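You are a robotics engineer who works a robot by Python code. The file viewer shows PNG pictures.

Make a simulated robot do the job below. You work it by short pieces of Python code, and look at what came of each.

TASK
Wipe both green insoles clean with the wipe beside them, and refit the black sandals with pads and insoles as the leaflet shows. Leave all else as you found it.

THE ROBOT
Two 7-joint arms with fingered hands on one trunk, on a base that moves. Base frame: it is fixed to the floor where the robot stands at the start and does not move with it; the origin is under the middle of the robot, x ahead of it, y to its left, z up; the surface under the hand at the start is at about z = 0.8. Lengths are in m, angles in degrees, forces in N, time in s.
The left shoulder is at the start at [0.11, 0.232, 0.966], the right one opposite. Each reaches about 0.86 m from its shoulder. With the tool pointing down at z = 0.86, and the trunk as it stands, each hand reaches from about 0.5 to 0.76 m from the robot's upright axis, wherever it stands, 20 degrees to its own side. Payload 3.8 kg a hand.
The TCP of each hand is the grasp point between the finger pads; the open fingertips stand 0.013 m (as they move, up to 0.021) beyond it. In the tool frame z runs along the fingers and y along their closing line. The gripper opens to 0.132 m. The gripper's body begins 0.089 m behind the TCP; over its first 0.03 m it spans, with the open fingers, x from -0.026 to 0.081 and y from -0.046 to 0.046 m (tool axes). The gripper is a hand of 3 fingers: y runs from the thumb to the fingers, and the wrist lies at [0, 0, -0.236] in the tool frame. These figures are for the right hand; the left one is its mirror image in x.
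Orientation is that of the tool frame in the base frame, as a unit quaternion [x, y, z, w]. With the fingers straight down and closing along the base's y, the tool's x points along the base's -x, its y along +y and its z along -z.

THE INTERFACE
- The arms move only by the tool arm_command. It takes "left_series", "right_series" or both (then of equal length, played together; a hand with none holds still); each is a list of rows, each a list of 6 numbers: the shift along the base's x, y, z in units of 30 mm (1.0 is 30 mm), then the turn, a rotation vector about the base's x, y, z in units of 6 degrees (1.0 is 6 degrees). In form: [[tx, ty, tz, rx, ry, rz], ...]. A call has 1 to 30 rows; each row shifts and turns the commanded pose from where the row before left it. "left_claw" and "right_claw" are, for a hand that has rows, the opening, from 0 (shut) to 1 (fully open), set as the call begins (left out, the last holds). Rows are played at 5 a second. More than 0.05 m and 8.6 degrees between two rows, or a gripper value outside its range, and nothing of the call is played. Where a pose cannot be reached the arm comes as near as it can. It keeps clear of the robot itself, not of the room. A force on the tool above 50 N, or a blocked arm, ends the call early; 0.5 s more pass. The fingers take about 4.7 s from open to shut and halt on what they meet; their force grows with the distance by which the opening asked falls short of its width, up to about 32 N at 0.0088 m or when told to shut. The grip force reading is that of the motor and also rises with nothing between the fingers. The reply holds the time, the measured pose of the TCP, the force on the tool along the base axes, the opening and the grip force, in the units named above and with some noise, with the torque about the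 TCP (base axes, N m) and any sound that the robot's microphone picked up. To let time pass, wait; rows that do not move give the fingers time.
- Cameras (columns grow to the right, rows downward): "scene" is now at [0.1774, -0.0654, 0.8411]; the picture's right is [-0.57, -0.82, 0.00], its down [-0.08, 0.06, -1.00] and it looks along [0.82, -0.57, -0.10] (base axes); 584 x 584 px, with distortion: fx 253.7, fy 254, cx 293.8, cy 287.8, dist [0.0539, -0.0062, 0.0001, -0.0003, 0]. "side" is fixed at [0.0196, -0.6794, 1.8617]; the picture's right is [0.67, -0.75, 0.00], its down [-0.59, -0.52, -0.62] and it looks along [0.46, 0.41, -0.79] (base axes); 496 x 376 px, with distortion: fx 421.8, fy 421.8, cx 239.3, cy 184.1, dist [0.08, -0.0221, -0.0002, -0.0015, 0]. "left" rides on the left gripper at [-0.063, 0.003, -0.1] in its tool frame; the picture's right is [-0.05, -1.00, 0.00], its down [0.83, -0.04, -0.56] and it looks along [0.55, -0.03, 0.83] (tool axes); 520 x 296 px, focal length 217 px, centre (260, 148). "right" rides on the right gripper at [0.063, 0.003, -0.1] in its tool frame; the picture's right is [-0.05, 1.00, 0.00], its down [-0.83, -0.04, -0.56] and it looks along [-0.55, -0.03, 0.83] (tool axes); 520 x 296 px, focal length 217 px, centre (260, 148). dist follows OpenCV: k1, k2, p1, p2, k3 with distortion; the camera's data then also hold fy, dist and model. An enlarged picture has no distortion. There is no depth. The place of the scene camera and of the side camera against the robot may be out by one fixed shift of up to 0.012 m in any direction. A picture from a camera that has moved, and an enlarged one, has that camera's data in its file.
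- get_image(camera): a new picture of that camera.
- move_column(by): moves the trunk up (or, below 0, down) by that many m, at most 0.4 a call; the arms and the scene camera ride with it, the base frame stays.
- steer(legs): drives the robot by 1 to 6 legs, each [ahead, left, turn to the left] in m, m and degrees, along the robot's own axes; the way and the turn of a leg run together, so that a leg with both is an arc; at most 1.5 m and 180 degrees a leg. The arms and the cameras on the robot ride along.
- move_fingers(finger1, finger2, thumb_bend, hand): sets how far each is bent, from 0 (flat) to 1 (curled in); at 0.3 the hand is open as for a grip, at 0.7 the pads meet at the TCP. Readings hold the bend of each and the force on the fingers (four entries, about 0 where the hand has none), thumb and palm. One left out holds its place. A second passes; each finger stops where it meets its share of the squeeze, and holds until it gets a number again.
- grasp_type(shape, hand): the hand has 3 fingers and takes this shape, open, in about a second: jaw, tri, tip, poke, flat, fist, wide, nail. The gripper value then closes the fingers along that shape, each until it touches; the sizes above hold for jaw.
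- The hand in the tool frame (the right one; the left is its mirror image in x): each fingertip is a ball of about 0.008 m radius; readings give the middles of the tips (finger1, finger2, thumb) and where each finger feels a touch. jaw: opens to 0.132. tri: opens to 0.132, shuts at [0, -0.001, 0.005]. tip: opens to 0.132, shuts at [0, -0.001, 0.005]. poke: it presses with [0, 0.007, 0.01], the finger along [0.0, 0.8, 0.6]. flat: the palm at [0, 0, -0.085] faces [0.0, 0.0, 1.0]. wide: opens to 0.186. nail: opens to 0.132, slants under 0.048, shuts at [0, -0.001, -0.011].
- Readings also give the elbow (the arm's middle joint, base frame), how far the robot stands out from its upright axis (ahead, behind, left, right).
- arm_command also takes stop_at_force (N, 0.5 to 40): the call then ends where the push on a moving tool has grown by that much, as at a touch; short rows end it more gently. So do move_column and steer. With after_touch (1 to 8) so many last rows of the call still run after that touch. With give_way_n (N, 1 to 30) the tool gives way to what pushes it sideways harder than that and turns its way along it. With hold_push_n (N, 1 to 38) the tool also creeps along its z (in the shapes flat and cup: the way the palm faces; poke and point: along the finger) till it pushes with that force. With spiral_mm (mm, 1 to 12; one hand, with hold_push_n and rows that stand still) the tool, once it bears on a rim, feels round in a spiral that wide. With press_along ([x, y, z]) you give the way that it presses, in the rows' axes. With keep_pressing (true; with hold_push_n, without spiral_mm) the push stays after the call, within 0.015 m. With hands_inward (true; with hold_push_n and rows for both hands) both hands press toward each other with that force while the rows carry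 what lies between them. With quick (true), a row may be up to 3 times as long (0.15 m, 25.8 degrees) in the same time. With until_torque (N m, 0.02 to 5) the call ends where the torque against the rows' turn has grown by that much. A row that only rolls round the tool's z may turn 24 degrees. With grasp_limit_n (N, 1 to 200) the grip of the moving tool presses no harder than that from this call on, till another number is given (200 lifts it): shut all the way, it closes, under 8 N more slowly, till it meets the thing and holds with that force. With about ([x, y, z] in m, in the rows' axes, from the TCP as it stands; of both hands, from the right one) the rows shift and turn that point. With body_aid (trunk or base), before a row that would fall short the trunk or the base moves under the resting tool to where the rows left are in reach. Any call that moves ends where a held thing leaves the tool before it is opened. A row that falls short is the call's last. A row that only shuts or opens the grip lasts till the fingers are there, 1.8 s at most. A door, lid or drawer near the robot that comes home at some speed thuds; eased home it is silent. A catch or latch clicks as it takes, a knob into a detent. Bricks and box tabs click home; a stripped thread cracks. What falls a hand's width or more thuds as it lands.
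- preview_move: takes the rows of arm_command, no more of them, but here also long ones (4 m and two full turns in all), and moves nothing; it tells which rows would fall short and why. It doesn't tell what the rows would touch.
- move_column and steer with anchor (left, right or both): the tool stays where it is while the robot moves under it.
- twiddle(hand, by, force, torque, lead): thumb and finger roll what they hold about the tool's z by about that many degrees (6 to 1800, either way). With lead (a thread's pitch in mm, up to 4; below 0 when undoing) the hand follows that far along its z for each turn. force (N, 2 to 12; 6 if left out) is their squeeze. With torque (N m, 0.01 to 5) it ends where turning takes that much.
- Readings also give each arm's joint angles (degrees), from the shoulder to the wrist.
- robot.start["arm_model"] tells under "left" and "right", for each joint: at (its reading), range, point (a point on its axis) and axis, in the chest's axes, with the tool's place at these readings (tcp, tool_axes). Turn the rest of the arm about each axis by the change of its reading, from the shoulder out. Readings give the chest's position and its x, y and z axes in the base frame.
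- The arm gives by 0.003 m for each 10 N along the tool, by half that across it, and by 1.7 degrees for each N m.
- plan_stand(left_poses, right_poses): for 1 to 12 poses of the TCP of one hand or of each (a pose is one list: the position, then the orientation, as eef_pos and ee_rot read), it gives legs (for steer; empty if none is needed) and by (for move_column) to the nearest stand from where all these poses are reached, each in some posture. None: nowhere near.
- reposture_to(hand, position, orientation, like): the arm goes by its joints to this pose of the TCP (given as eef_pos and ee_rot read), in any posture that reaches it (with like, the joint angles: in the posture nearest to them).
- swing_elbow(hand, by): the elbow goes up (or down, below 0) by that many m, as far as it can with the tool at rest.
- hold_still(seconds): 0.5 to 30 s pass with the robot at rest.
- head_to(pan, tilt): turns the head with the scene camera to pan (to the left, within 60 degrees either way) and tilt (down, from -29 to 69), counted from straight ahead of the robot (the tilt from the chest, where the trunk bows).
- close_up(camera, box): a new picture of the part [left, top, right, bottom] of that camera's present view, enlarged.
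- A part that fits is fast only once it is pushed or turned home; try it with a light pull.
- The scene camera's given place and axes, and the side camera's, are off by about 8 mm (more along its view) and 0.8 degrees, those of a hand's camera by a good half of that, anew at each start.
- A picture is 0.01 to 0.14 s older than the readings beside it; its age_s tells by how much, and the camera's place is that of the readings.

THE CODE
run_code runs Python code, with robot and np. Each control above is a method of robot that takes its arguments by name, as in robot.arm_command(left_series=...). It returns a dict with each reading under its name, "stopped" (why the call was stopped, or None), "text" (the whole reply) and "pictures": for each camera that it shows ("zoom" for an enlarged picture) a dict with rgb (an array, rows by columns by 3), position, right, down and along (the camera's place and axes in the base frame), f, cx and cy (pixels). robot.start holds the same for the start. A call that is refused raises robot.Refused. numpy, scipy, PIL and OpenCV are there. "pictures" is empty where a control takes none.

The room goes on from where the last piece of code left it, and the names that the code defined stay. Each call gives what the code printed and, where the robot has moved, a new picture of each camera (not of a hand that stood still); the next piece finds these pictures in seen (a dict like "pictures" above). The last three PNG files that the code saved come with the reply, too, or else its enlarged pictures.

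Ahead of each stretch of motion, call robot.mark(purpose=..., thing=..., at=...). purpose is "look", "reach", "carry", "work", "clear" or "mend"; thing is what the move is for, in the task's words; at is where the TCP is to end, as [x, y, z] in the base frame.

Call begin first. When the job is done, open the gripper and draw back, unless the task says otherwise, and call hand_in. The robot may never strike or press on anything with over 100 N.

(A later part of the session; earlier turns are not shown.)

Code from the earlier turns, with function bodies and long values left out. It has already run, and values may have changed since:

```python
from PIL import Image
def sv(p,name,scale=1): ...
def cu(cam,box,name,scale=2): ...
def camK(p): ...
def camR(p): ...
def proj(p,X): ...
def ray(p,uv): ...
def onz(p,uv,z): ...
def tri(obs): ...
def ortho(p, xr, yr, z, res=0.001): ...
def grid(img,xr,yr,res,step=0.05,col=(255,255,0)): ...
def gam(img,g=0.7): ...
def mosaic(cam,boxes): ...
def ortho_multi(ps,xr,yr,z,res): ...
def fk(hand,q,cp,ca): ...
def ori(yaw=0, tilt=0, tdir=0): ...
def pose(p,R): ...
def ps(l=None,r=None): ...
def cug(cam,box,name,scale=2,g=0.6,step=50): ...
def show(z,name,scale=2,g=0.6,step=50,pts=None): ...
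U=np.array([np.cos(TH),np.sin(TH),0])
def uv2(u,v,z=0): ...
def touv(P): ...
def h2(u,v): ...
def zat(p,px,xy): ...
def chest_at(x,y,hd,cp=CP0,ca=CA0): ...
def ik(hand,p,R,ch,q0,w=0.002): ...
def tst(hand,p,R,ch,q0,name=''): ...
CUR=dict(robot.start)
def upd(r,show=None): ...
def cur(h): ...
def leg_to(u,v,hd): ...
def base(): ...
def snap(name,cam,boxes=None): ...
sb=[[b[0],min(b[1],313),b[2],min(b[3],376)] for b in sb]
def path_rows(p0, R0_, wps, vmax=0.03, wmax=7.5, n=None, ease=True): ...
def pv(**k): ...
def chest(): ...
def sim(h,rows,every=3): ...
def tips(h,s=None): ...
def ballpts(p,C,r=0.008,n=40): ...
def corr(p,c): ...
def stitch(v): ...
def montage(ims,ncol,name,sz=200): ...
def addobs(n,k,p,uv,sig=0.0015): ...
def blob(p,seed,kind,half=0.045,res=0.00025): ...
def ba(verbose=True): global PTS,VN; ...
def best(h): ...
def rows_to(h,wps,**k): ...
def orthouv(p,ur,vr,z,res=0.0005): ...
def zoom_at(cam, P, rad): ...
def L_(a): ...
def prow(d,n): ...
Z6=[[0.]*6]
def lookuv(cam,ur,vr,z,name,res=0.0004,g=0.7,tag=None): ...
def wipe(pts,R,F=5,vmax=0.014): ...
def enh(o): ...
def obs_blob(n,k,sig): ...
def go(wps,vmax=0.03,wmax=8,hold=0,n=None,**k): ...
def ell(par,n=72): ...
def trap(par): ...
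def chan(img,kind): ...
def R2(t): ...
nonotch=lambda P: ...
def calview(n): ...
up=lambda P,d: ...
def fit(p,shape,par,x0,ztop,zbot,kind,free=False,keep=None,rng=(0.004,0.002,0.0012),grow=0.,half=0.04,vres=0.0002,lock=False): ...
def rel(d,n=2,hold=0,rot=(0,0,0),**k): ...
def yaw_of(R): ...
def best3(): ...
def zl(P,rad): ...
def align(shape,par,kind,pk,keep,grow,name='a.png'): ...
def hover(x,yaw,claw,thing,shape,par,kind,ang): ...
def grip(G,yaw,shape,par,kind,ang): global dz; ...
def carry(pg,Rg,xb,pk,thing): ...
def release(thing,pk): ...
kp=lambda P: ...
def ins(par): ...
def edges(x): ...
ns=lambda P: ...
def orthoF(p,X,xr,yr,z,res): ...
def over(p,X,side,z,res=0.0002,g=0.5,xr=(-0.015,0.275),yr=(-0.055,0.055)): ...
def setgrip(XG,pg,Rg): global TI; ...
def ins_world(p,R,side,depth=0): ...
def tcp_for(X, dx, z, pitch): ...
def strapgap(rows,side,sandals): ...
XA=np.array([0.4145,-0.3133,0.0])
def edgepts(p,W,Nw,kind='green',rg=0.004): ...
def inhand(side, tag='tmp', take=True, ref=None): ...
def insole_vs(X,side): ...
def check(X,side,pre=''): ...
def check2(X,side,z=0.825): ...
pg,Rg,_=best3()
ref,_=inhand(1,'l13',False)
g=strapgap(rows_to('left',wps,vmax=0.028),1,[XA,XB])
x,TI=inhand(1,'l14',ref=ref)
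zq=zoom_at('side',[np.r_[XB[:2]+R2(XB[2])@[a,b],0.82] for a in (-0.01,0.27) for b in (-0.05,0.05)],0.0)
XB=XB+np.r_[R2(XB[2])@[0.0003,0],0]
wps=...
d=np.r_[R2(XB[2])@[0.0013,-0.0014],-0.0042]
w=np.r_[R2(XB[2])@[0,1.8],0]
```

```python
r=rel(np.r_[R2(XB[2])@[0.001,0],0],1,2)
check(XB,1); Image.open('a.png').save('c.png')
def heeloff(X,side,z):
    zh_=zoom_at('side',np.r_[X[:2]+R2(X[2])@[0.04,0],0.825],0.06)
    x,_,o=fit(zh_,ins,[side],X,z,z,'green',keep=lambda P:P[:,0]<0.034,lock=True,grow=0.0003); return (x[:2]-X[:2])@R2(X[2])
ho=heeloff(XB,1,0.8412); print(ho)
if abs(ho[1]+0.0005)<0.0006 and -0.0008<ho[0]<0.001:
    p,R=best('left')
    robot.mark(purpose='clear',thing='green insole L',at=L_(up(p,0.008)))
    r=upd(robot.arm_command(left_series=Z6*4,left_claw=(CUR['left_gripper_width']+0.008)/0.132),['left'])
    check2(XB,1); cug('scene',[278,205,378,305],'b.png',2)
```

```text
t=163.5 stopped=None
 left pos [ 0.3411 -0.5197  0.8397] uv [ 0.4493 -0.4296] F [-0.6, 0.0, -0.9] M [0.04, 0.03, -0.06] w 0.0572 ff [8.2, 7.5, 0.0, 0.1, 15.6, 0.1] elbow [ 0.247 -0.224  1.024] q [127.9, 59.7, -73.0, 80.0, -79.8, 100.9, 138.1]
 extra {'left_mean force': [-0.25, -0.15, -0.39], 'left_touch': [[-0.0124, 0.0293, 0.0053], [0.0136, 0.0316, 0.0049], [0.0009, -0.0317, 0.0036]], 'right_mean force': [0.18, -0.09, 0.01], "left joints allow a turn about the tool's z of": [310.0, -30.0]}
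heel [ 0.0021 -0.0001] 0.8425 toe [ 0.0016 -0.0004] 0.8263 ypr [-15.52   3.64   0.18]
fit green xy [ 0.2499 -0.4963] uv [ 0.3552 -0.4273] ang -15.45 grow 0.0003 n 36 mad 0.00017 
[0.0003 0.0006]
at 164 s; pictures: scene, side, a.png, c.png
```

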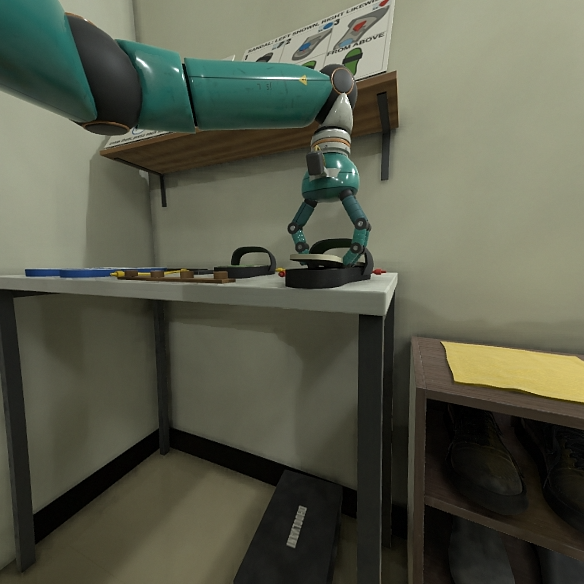

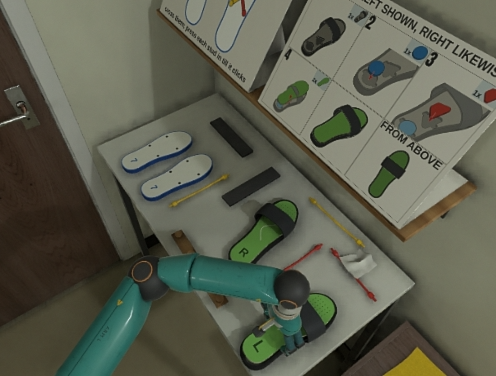

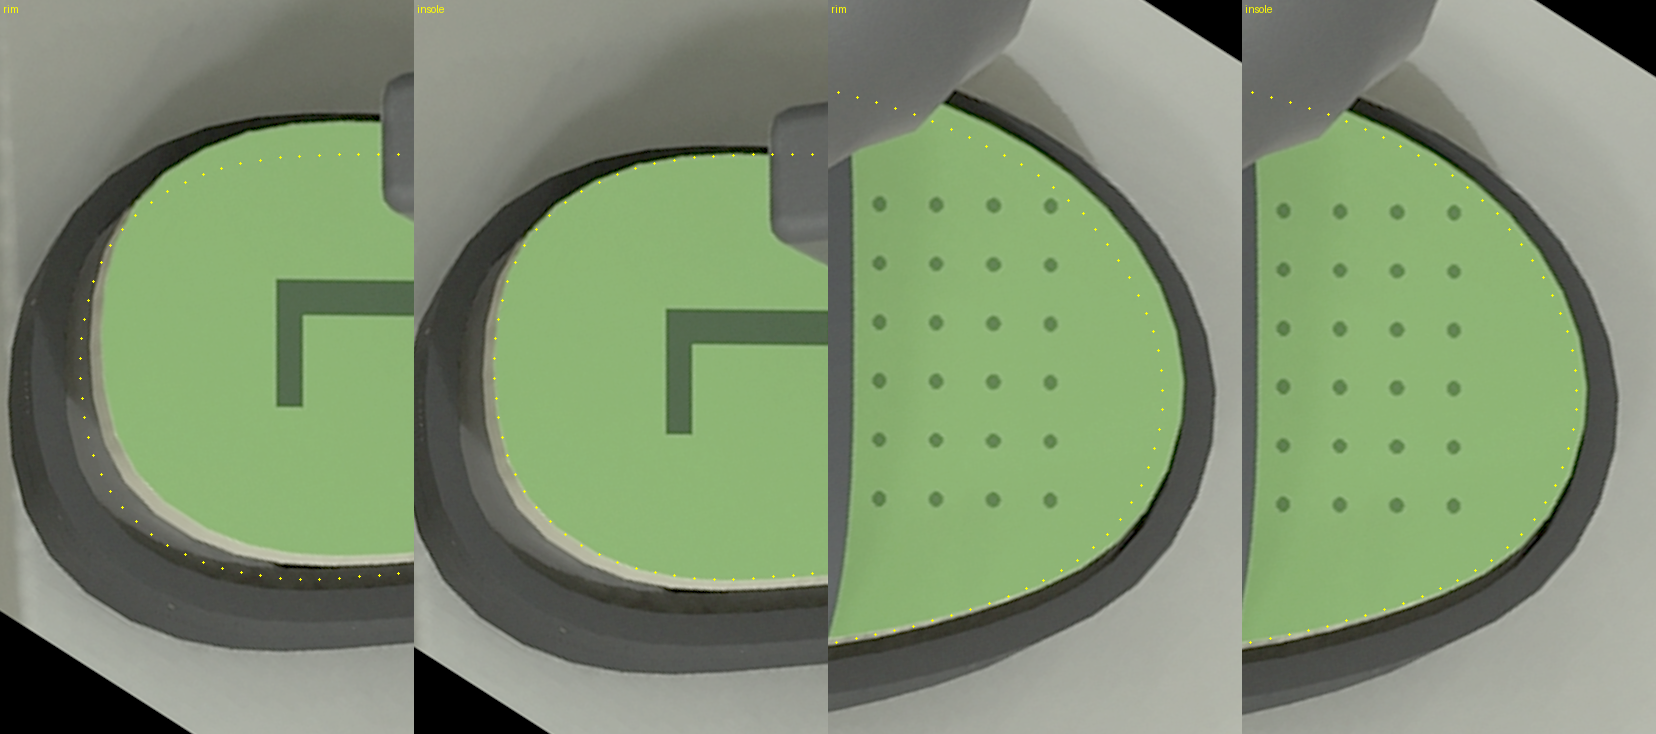

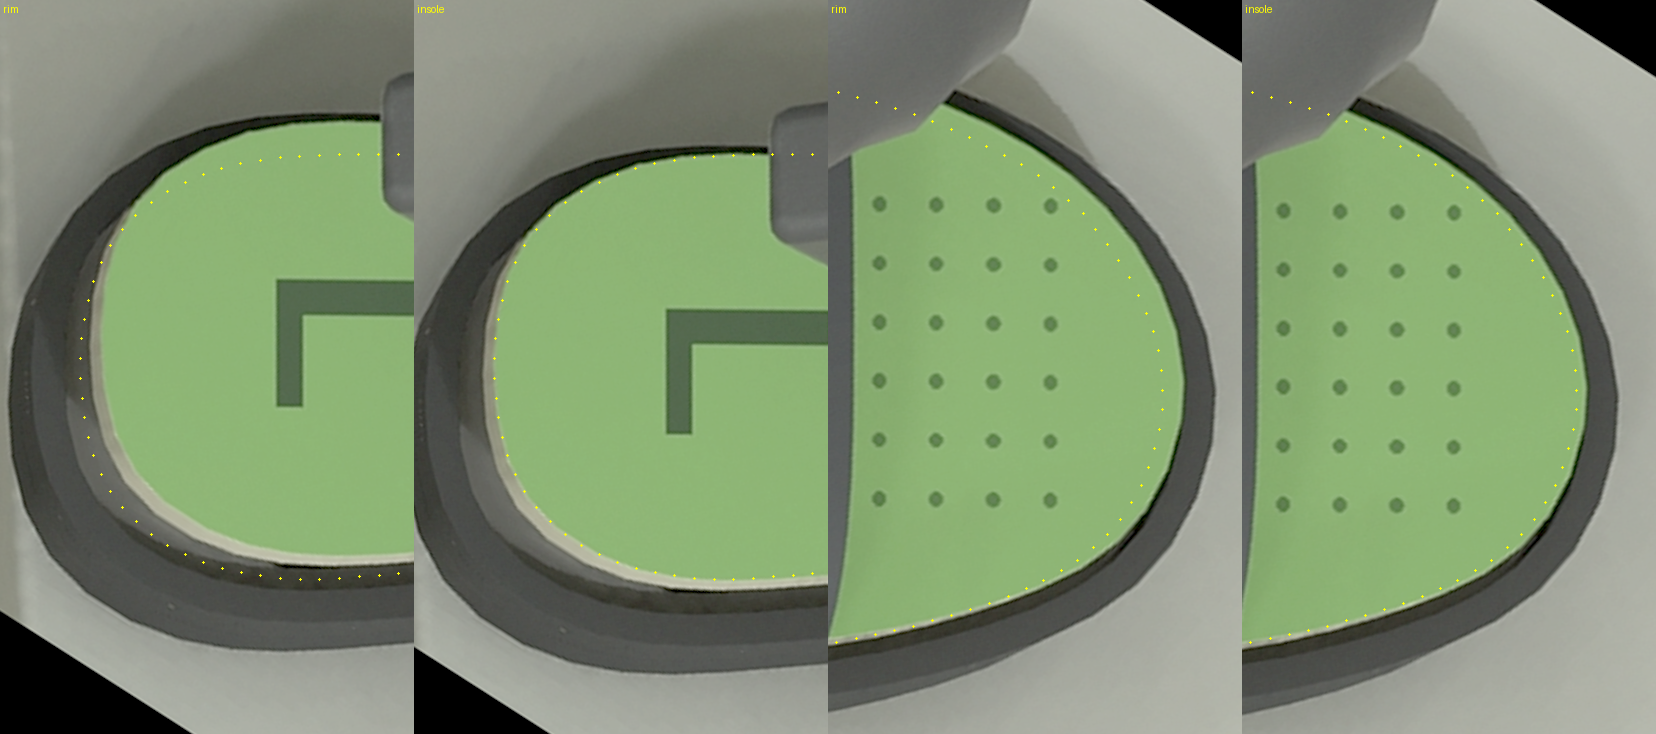

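```python
r=rel(np.r_[R2(XB[2])@[0,-0.0008],0],1,2)
ho=heeloff(XB,1,0.842); print(ho)
if abs(ho[1]+0.0005)<0.0007 and -0.0009<ho[0]<0.001:
    p,R=best('left')
    robot.mark(purpose='clear',thing='green insole L',at=L_(up(p,0.008)))
    r=upd(robot.arm_command(left_series=Z6*4,left_claw=(CUR['left_gripper_width']+0.008)/0.132),['left'])
check2(XB,1); cug('scene',[278,205,378,305],'b.png',2)
```

```text
t=164.2 stopped=None
 left pos [ 0.3405 -0.5212  0.8403] uv [ 0.449  -0.4312] F [0.4, -0.4, -0.7] M [-0.01, 0.03, -0.03] w 0.0572 ff [8.1, 7.7, 0.0, 0.1, 15.6, 0.0] elbow [ 0.249 -0.229  1.027] q [127.9, 59.5, -73.0, 79.8, -79.8, 100.9, 138.2]
 extra {'left_mean force': [0.3, 0.16, -0.53], 'left_touch': [[-0.0125, 0.0303, 0.0053], [0.0124, 0.0322, 0.0053], [0.001, -0.0313, 0.0044]], 'right_mean force': [-0.02, -0.16, -0.37], "left joints allow a turn about the tool's z of": [310.0, -30.0]}
fit green xy [ 0.2499 -0.4975] uv [ 0.3554 -0.4285] ang -15.45 grow 0.0003 n 36 mad 0.00018 
[ 0.0006 -0.0006]
t=165.6 stopped=None
 left pos [ 0.3404 -0.5212  0.8405] uv [ 0.4489 -0.4313] F [-0.6, -0.3, 0.8] M [0.02, 0.05, -0.03] w 0.0646 ff [0.0, 0.0, 0.0, 0.0, 0.0, 0.0] elbow [ 0.248 -0.227  1.026] q [127.9, 59.6, -73.0, 79.9, -79.9, 100.9, 138.2]
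 extra {'left_mean force': [0.01, 0.12, -0.21], 'right_mean force': [0.03, -0.02, 0.18], "left joints allow a turn about the tool's z of": [310.0, -30.0]}
at 166 s; pictures: scene, left, side, a.png, b.png
```

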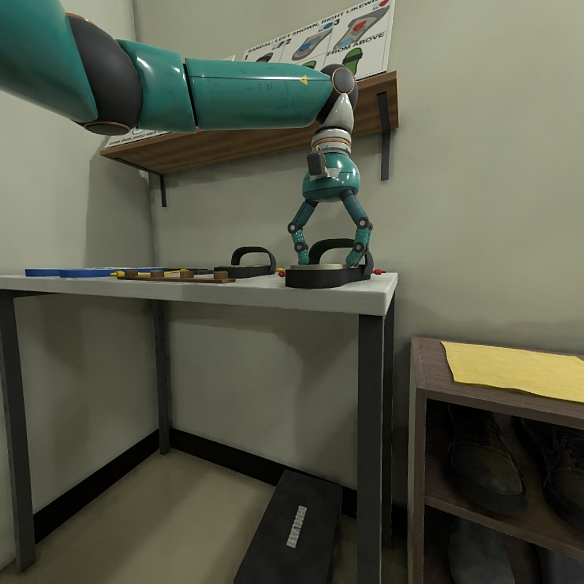

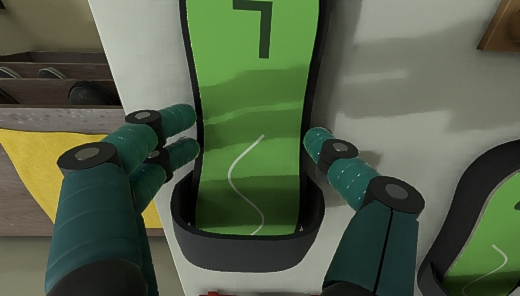

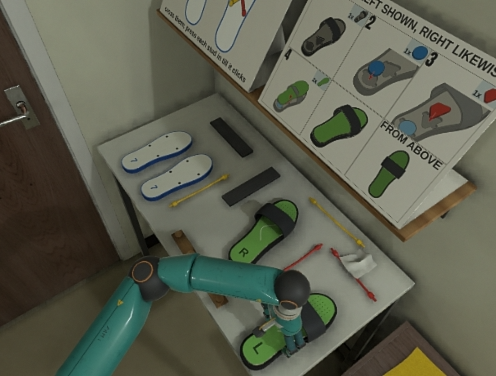

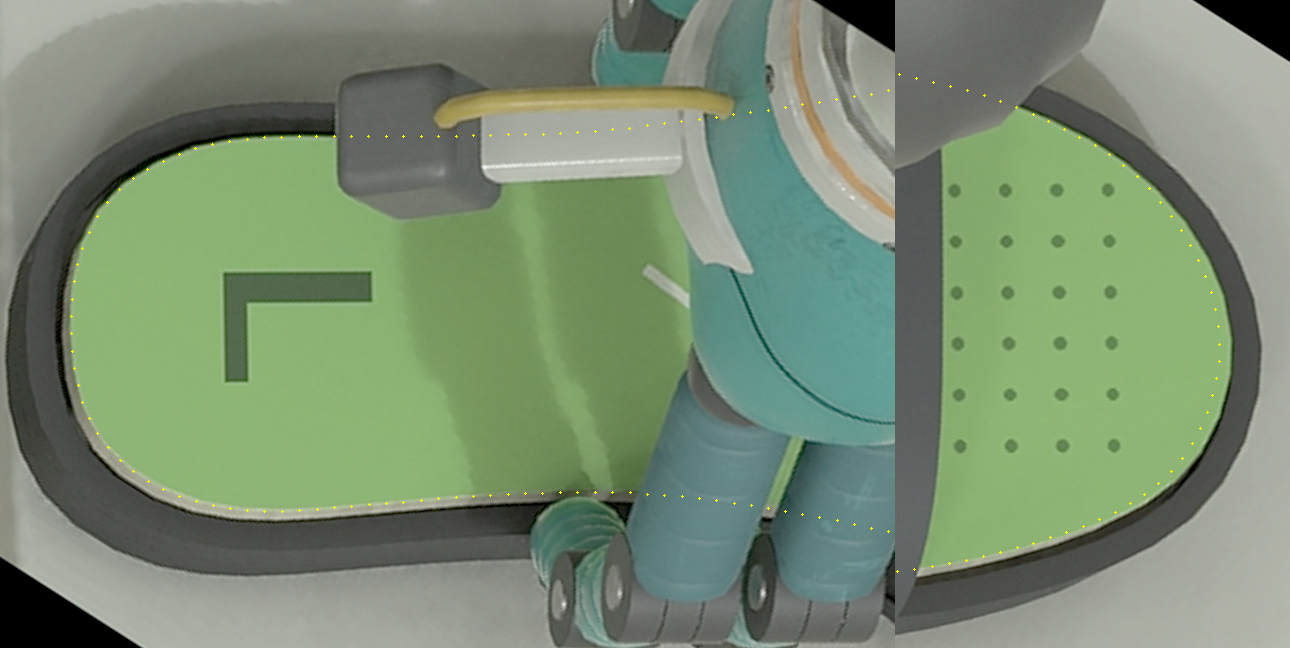

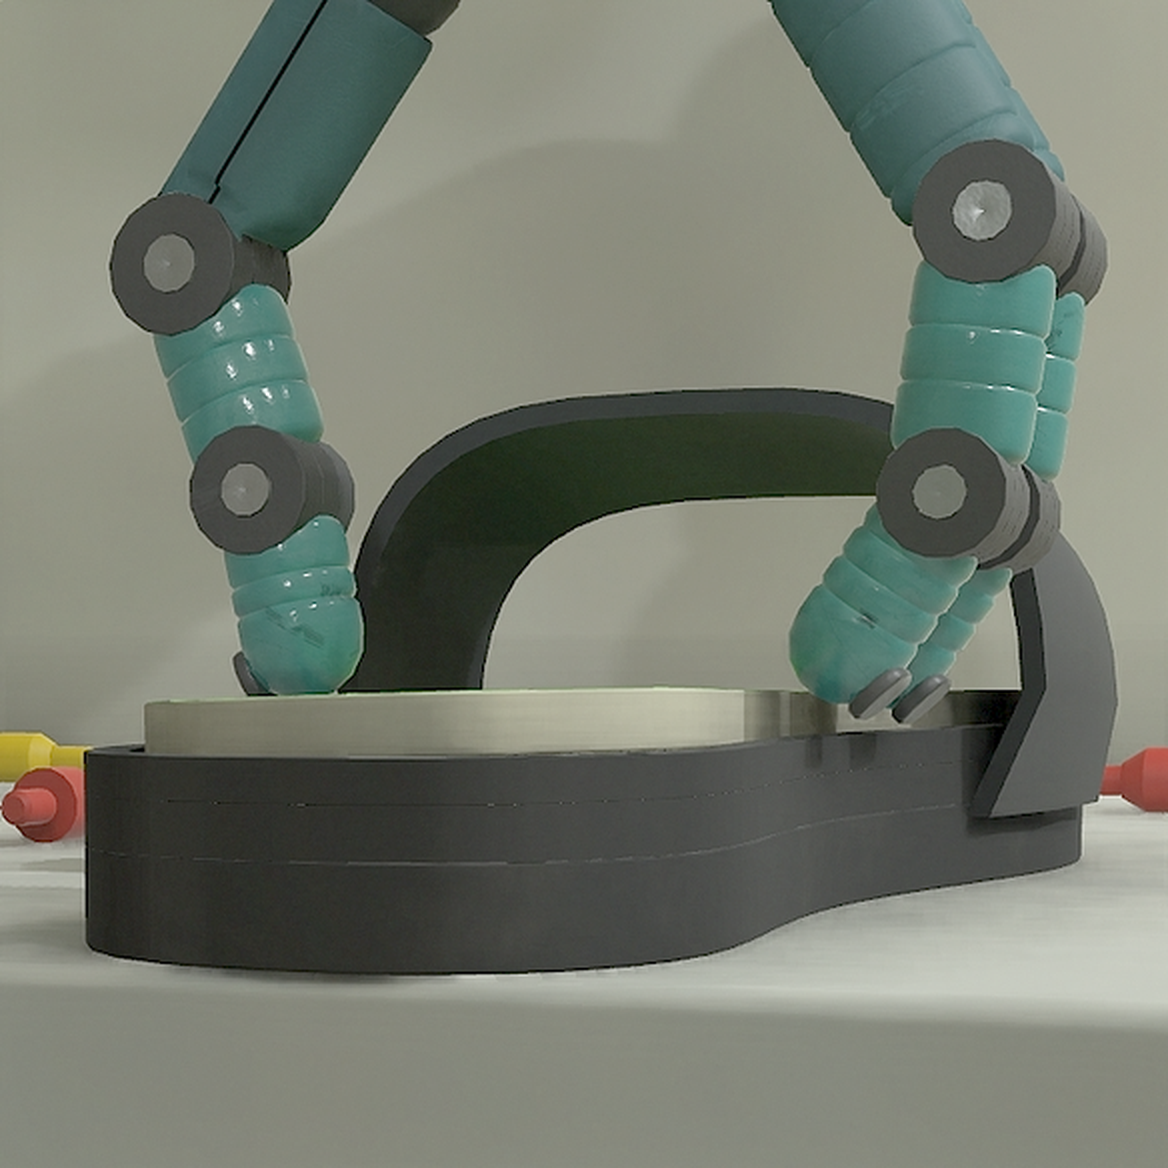

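```python
p,R,_=best3(); fy=((tips('left')[:2,:2]-np.array(CUR['left_eef_pos'])[:2])@R2(XB[2]))[:,1].mean(); print((p[:2]-XB[:2])@R2(XB[2]),fy)
S=lambda a,b,z: np.r_[XB[:2]+R2(XB[2])@[a,b],z]
Rb=ori(180+XB[2])
robot.mark(purpose='mend',thing='green insole L',at=L_(S(0.05,-0.038-fy,0.839)))
r=go([(S(0.075,-0.0435-fy,0.841),Rb),(S(0.05,-0.0445-fy,0.839),Rb)],vmax=0.012)
p,R,_=best3(); q=(p[:2]-XB[:2])@R2(XB[2]); print(q)
r=rel(np.r_[R2(XB[2])@[0,-0.038-fy-q[1]],0],4,1)
p,R,_=best3(); print((p[:2]-XB[:2])@R2(XB[2]))
check2(XB,1); cug('scene',[278,205,378,305],'b.png',2)
```

```text
[0.0955 0.0007] -0.04089255439289101
t=167.0 stopped=None
 left pos [ 0.2952 -0.5149  0.8384] uv [ 0.4035 -0.4353] F [0.3, 0.6, -0.1] M [0.01, 0.01, -0.03] w 0.065 ff [0.0, 0.1, 0.0, 0.0, 0.0, 0.1] elbow [ 0.227 -0.196  1.025] q [126.4, 65.9, -71.1, 95.2, -78.5, 98.4, 147.2]
 extra {"left joints allow a turn about the tool's z of": [320.0, -20.0]}
  err [-0.0004 -0.0009 -0.001 ] [-0.    0.18  0.32]
[ 0.0499 -0.0044]
t=168.1 stopped=None
 left pos [ 0.2986 -0.5072  0.8369] uv [ 0.405 -0.427] F [0.8, 0.2, 0.5] M [-0.02, 0.0, 0.01] w 0.065 ff [0.1, 0.0, 0.0, 0.0, 0.0, 0.0] elbow [ 0.227 -0.19   1.026] q [126.1, 66.9, -70.9, 95.4, -78.5, 98.5, 146.3]
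 extra {"left joints allow a turn about the tool's z of": [320.0, -20.0]}
[0.0503 0.0034]
at 168 s; pictures: scene, left, side, a.png, b.png
```

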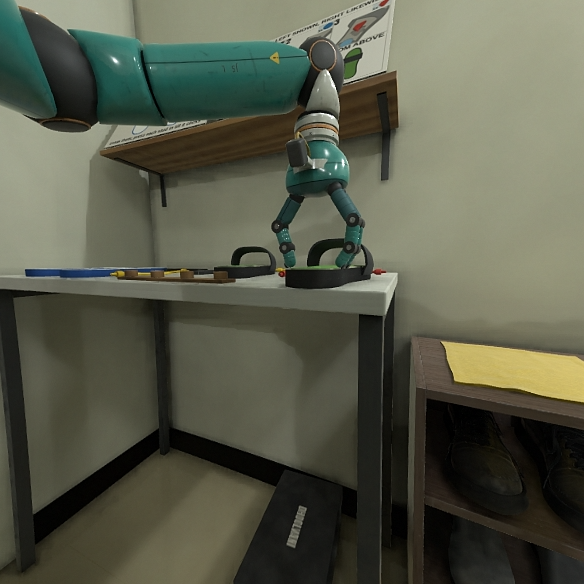

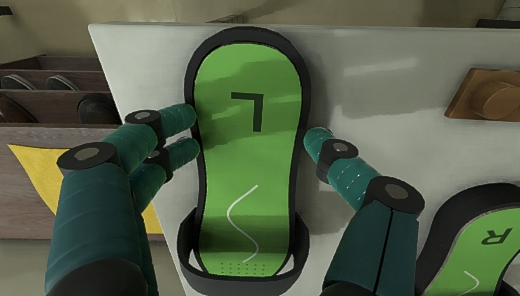

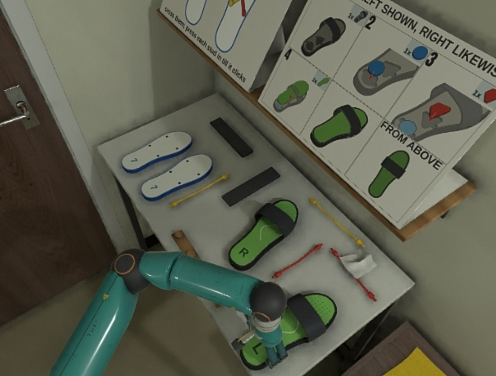

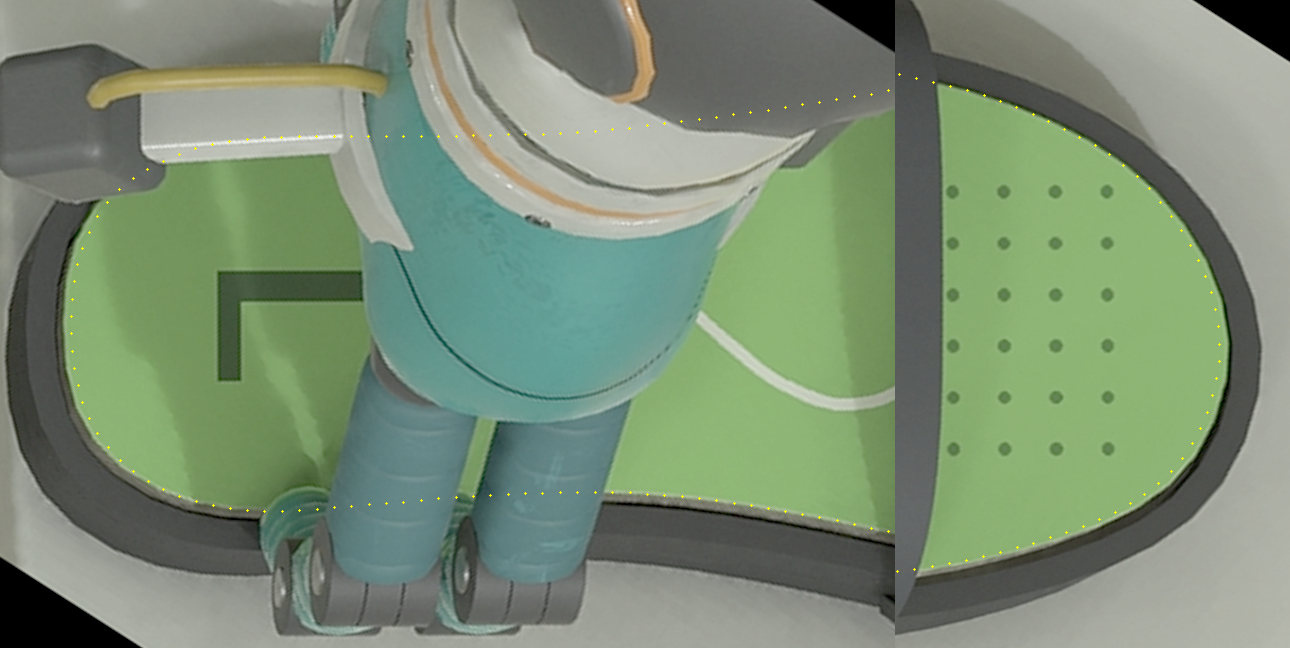

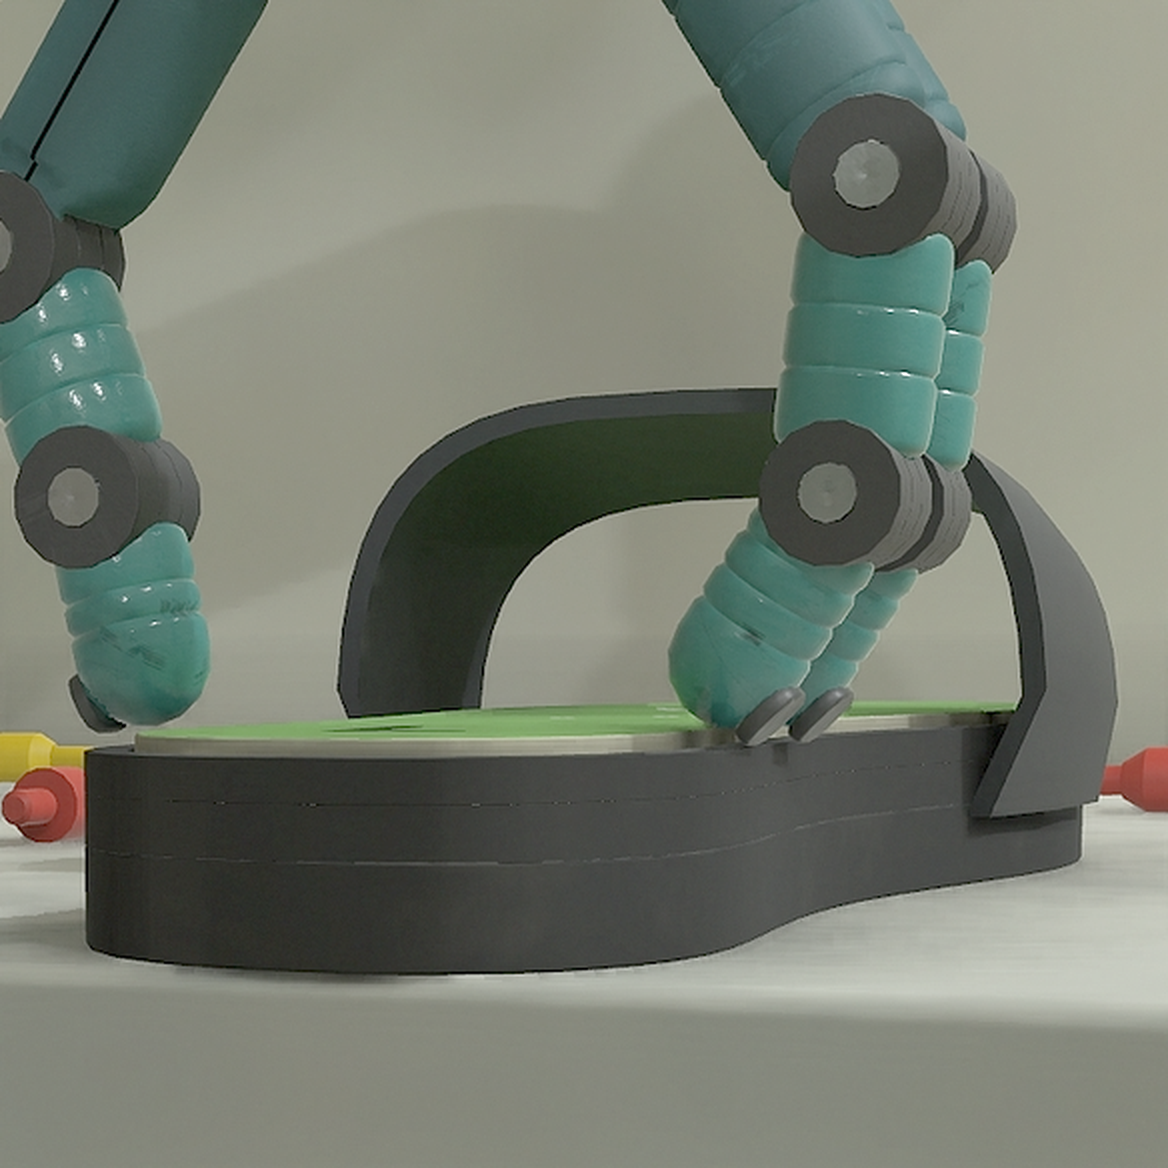

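```python
T=S(0.085,0.0015,0.843)
robot.mark(purpose='work',thing='green insole L',at=L_(S(0.085,0.0015,0.839)))
p,R=best('left')
r=go([(up(p,0.009),Rb),(up(T,0.003),Rb),(T,Rb)],vmax=0.008,left_claw=0.2)
r=upd(robot.arm_command(left_series=prow([0,0,-0.01],5),stop_at_force=13),['left'])
end=uv2(0.31,-0.34,0.95)
robot.mark(purpose='clear',thing='black sandals',at=L_(end))
p,R=best('left')
r=go([(up(p,0.025),Rb),(uv2(0.39,-0.40,0.91),ori(160)),(end,ori(150))],vmax=0.022,left_claw=1.0,grasp_limit_n=200)
snap('s4','side',sb)
ur=(0.3,0.86);vr=(-0.58,0.42)
grid(gam(orthouv(calview('s0'),ur,vr,0.815,0.0008),0.6),ur,vr,0.0008).save('a.png'); grid(gam(orthouv(calview('s4'),ur,vr,0.815,0.0008),0.6),ur,vr,0.0008).save('b.png')
cug('scene',[205,185,395,335],'c.png',2)
```

```text
t=169.8 stopped=None
 left pos [ 0.3316 -0.5182  0.8441] uv [ 0.4397 -0.4303] F [0.0, 0.7, 0.2] M [-0.03, 0.02, -0.02] w 0.0267 ff [0.0, 0.0, 0.1, 0.0, 0.1, 0.1] elbow [ 0.241 -0.214  1.021] q [127.1, 62.2, -71.4, 85.2, -80.1, 99.9, 140.4]
 extra {"left joints allow a turn about the tool's z of": [310.0, -30.0]}
  err [-0.0001 -0.0003  0.0005] [ 0.02  0.26 -0.18]
t=171.3 stopped=None
 left pos [ 0.3303 -0.5193  0.8391] uv [ 0.4387 -0.4317] F [-0.5, 1.1, 8.6] M [0.08, -0.03, 0.01] w 0.027 ff [0.6, 3.3, 0.0, 0.1, 5.7, 0.0] elbow [ 0.242 -0.214  1.023] q [126.6, 62.4, -71.4, 85.9, -80.7, 99.0, 140.7]
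 extra {'left_touch': [[-0.0138, 0.0198, 0.0137], [0.0112, 0.0185, 0.014], [-0.0015, -0.0257, 0.0137]], "left joints allow a turn about the tool's z of": [310.0, -30.0]}
t=173.9 stopped=None
 left pos [ 0.226  -0.399   0.9442] uv [ 0.31   -0.3379] F [-0.2, -0.4, 0.1] M [-0.01, 0.02, 0.0] w 0.132 ff [0.0, 0.1, 0.1, 0.0, 0.1, 0.0] elbow [ 0.14  -0.12   1.071] q [136.4, 87.1, -66.7, 108.5, -64.2, 109.3, 130.8]
 extra {"left joints allow a turn about the tool's z of": [300.0, -40.0]}
  err [ 0.0001  0.0014 -0.005 ] [-0.09 -0.12 -0.22]
at 174 s; pictures: scene, left, side, a.png, b.png, c.png
```

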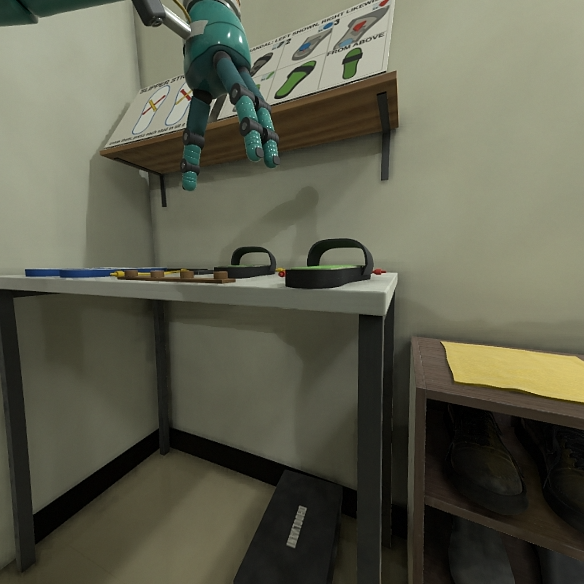

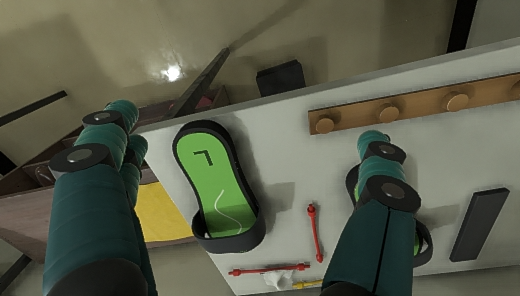

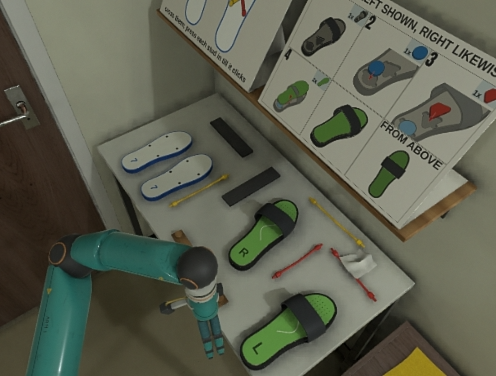

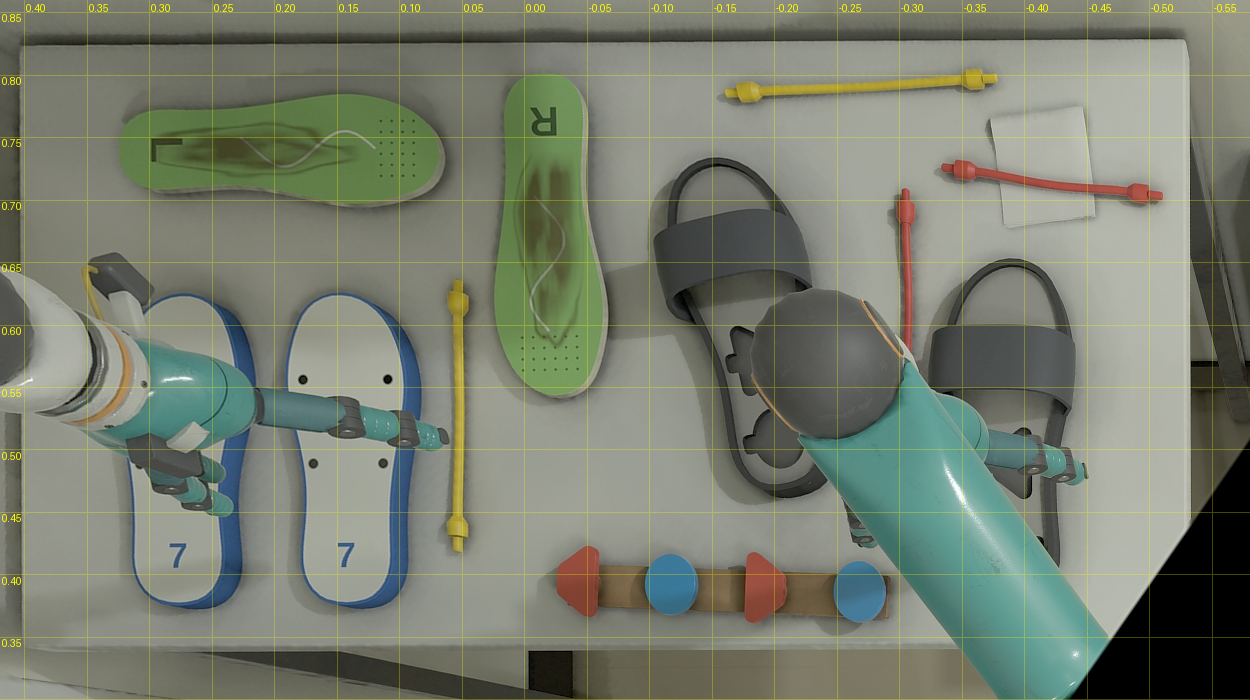

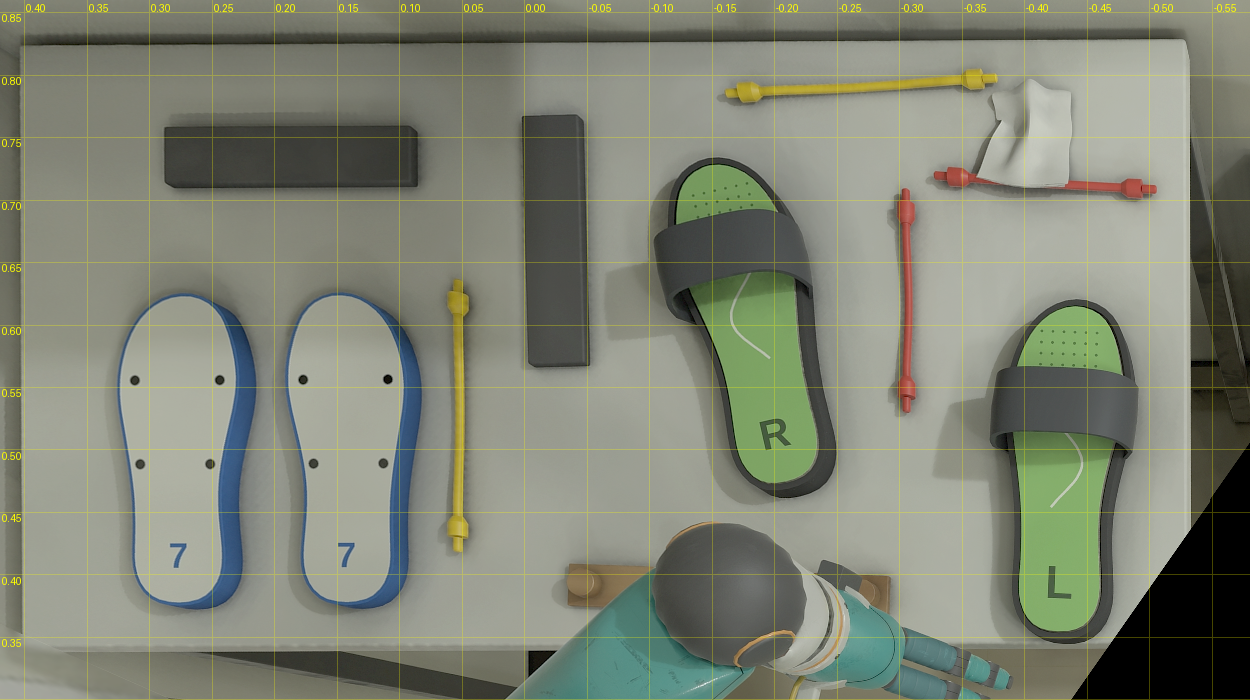

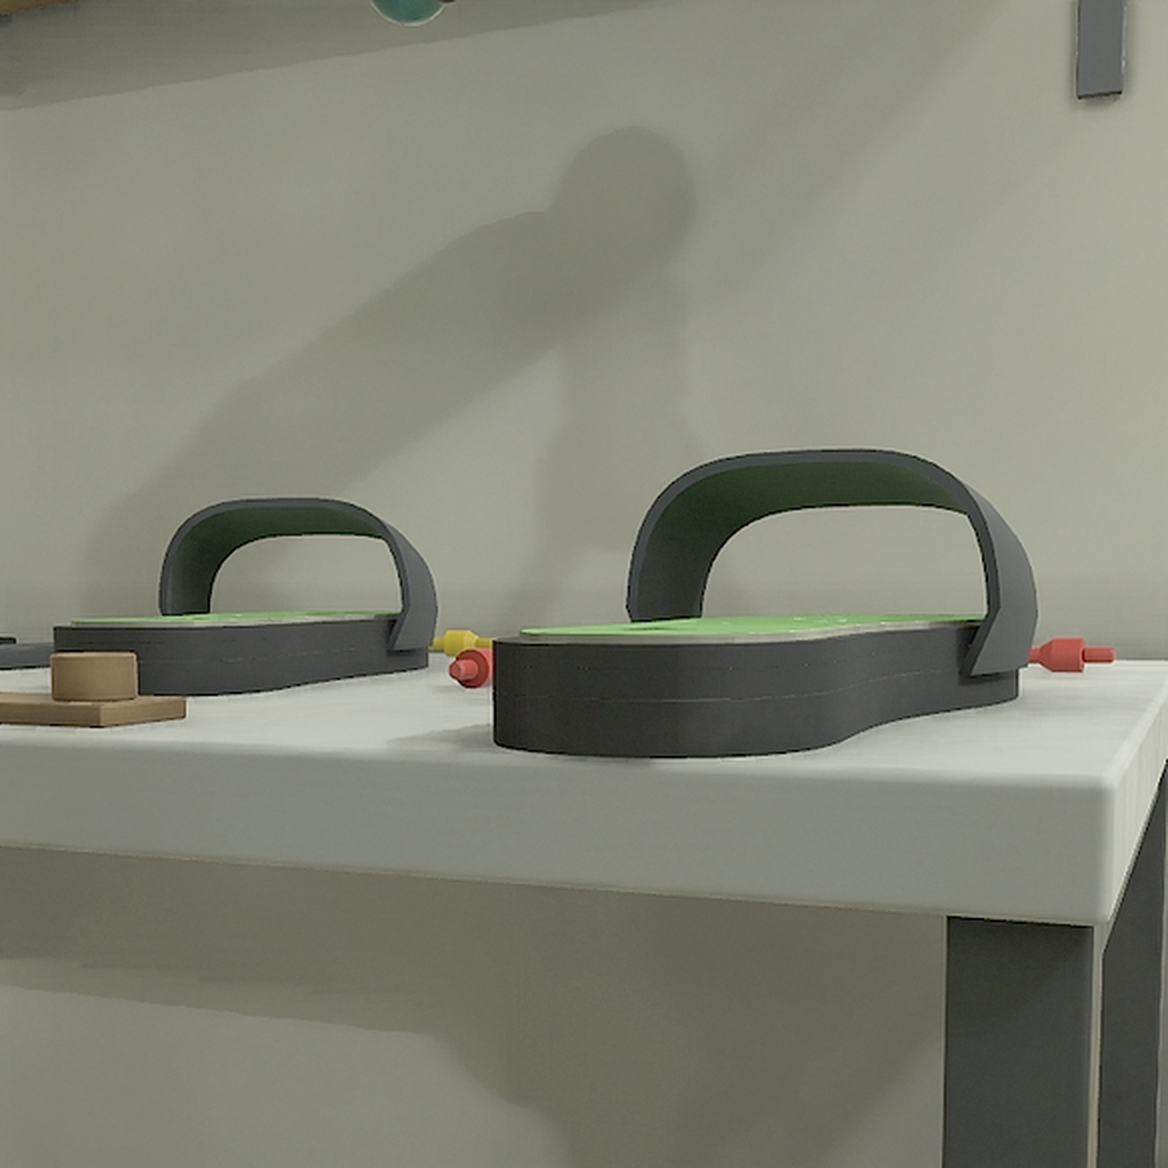

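Request:
hand_in()

```text
Handed in.
```

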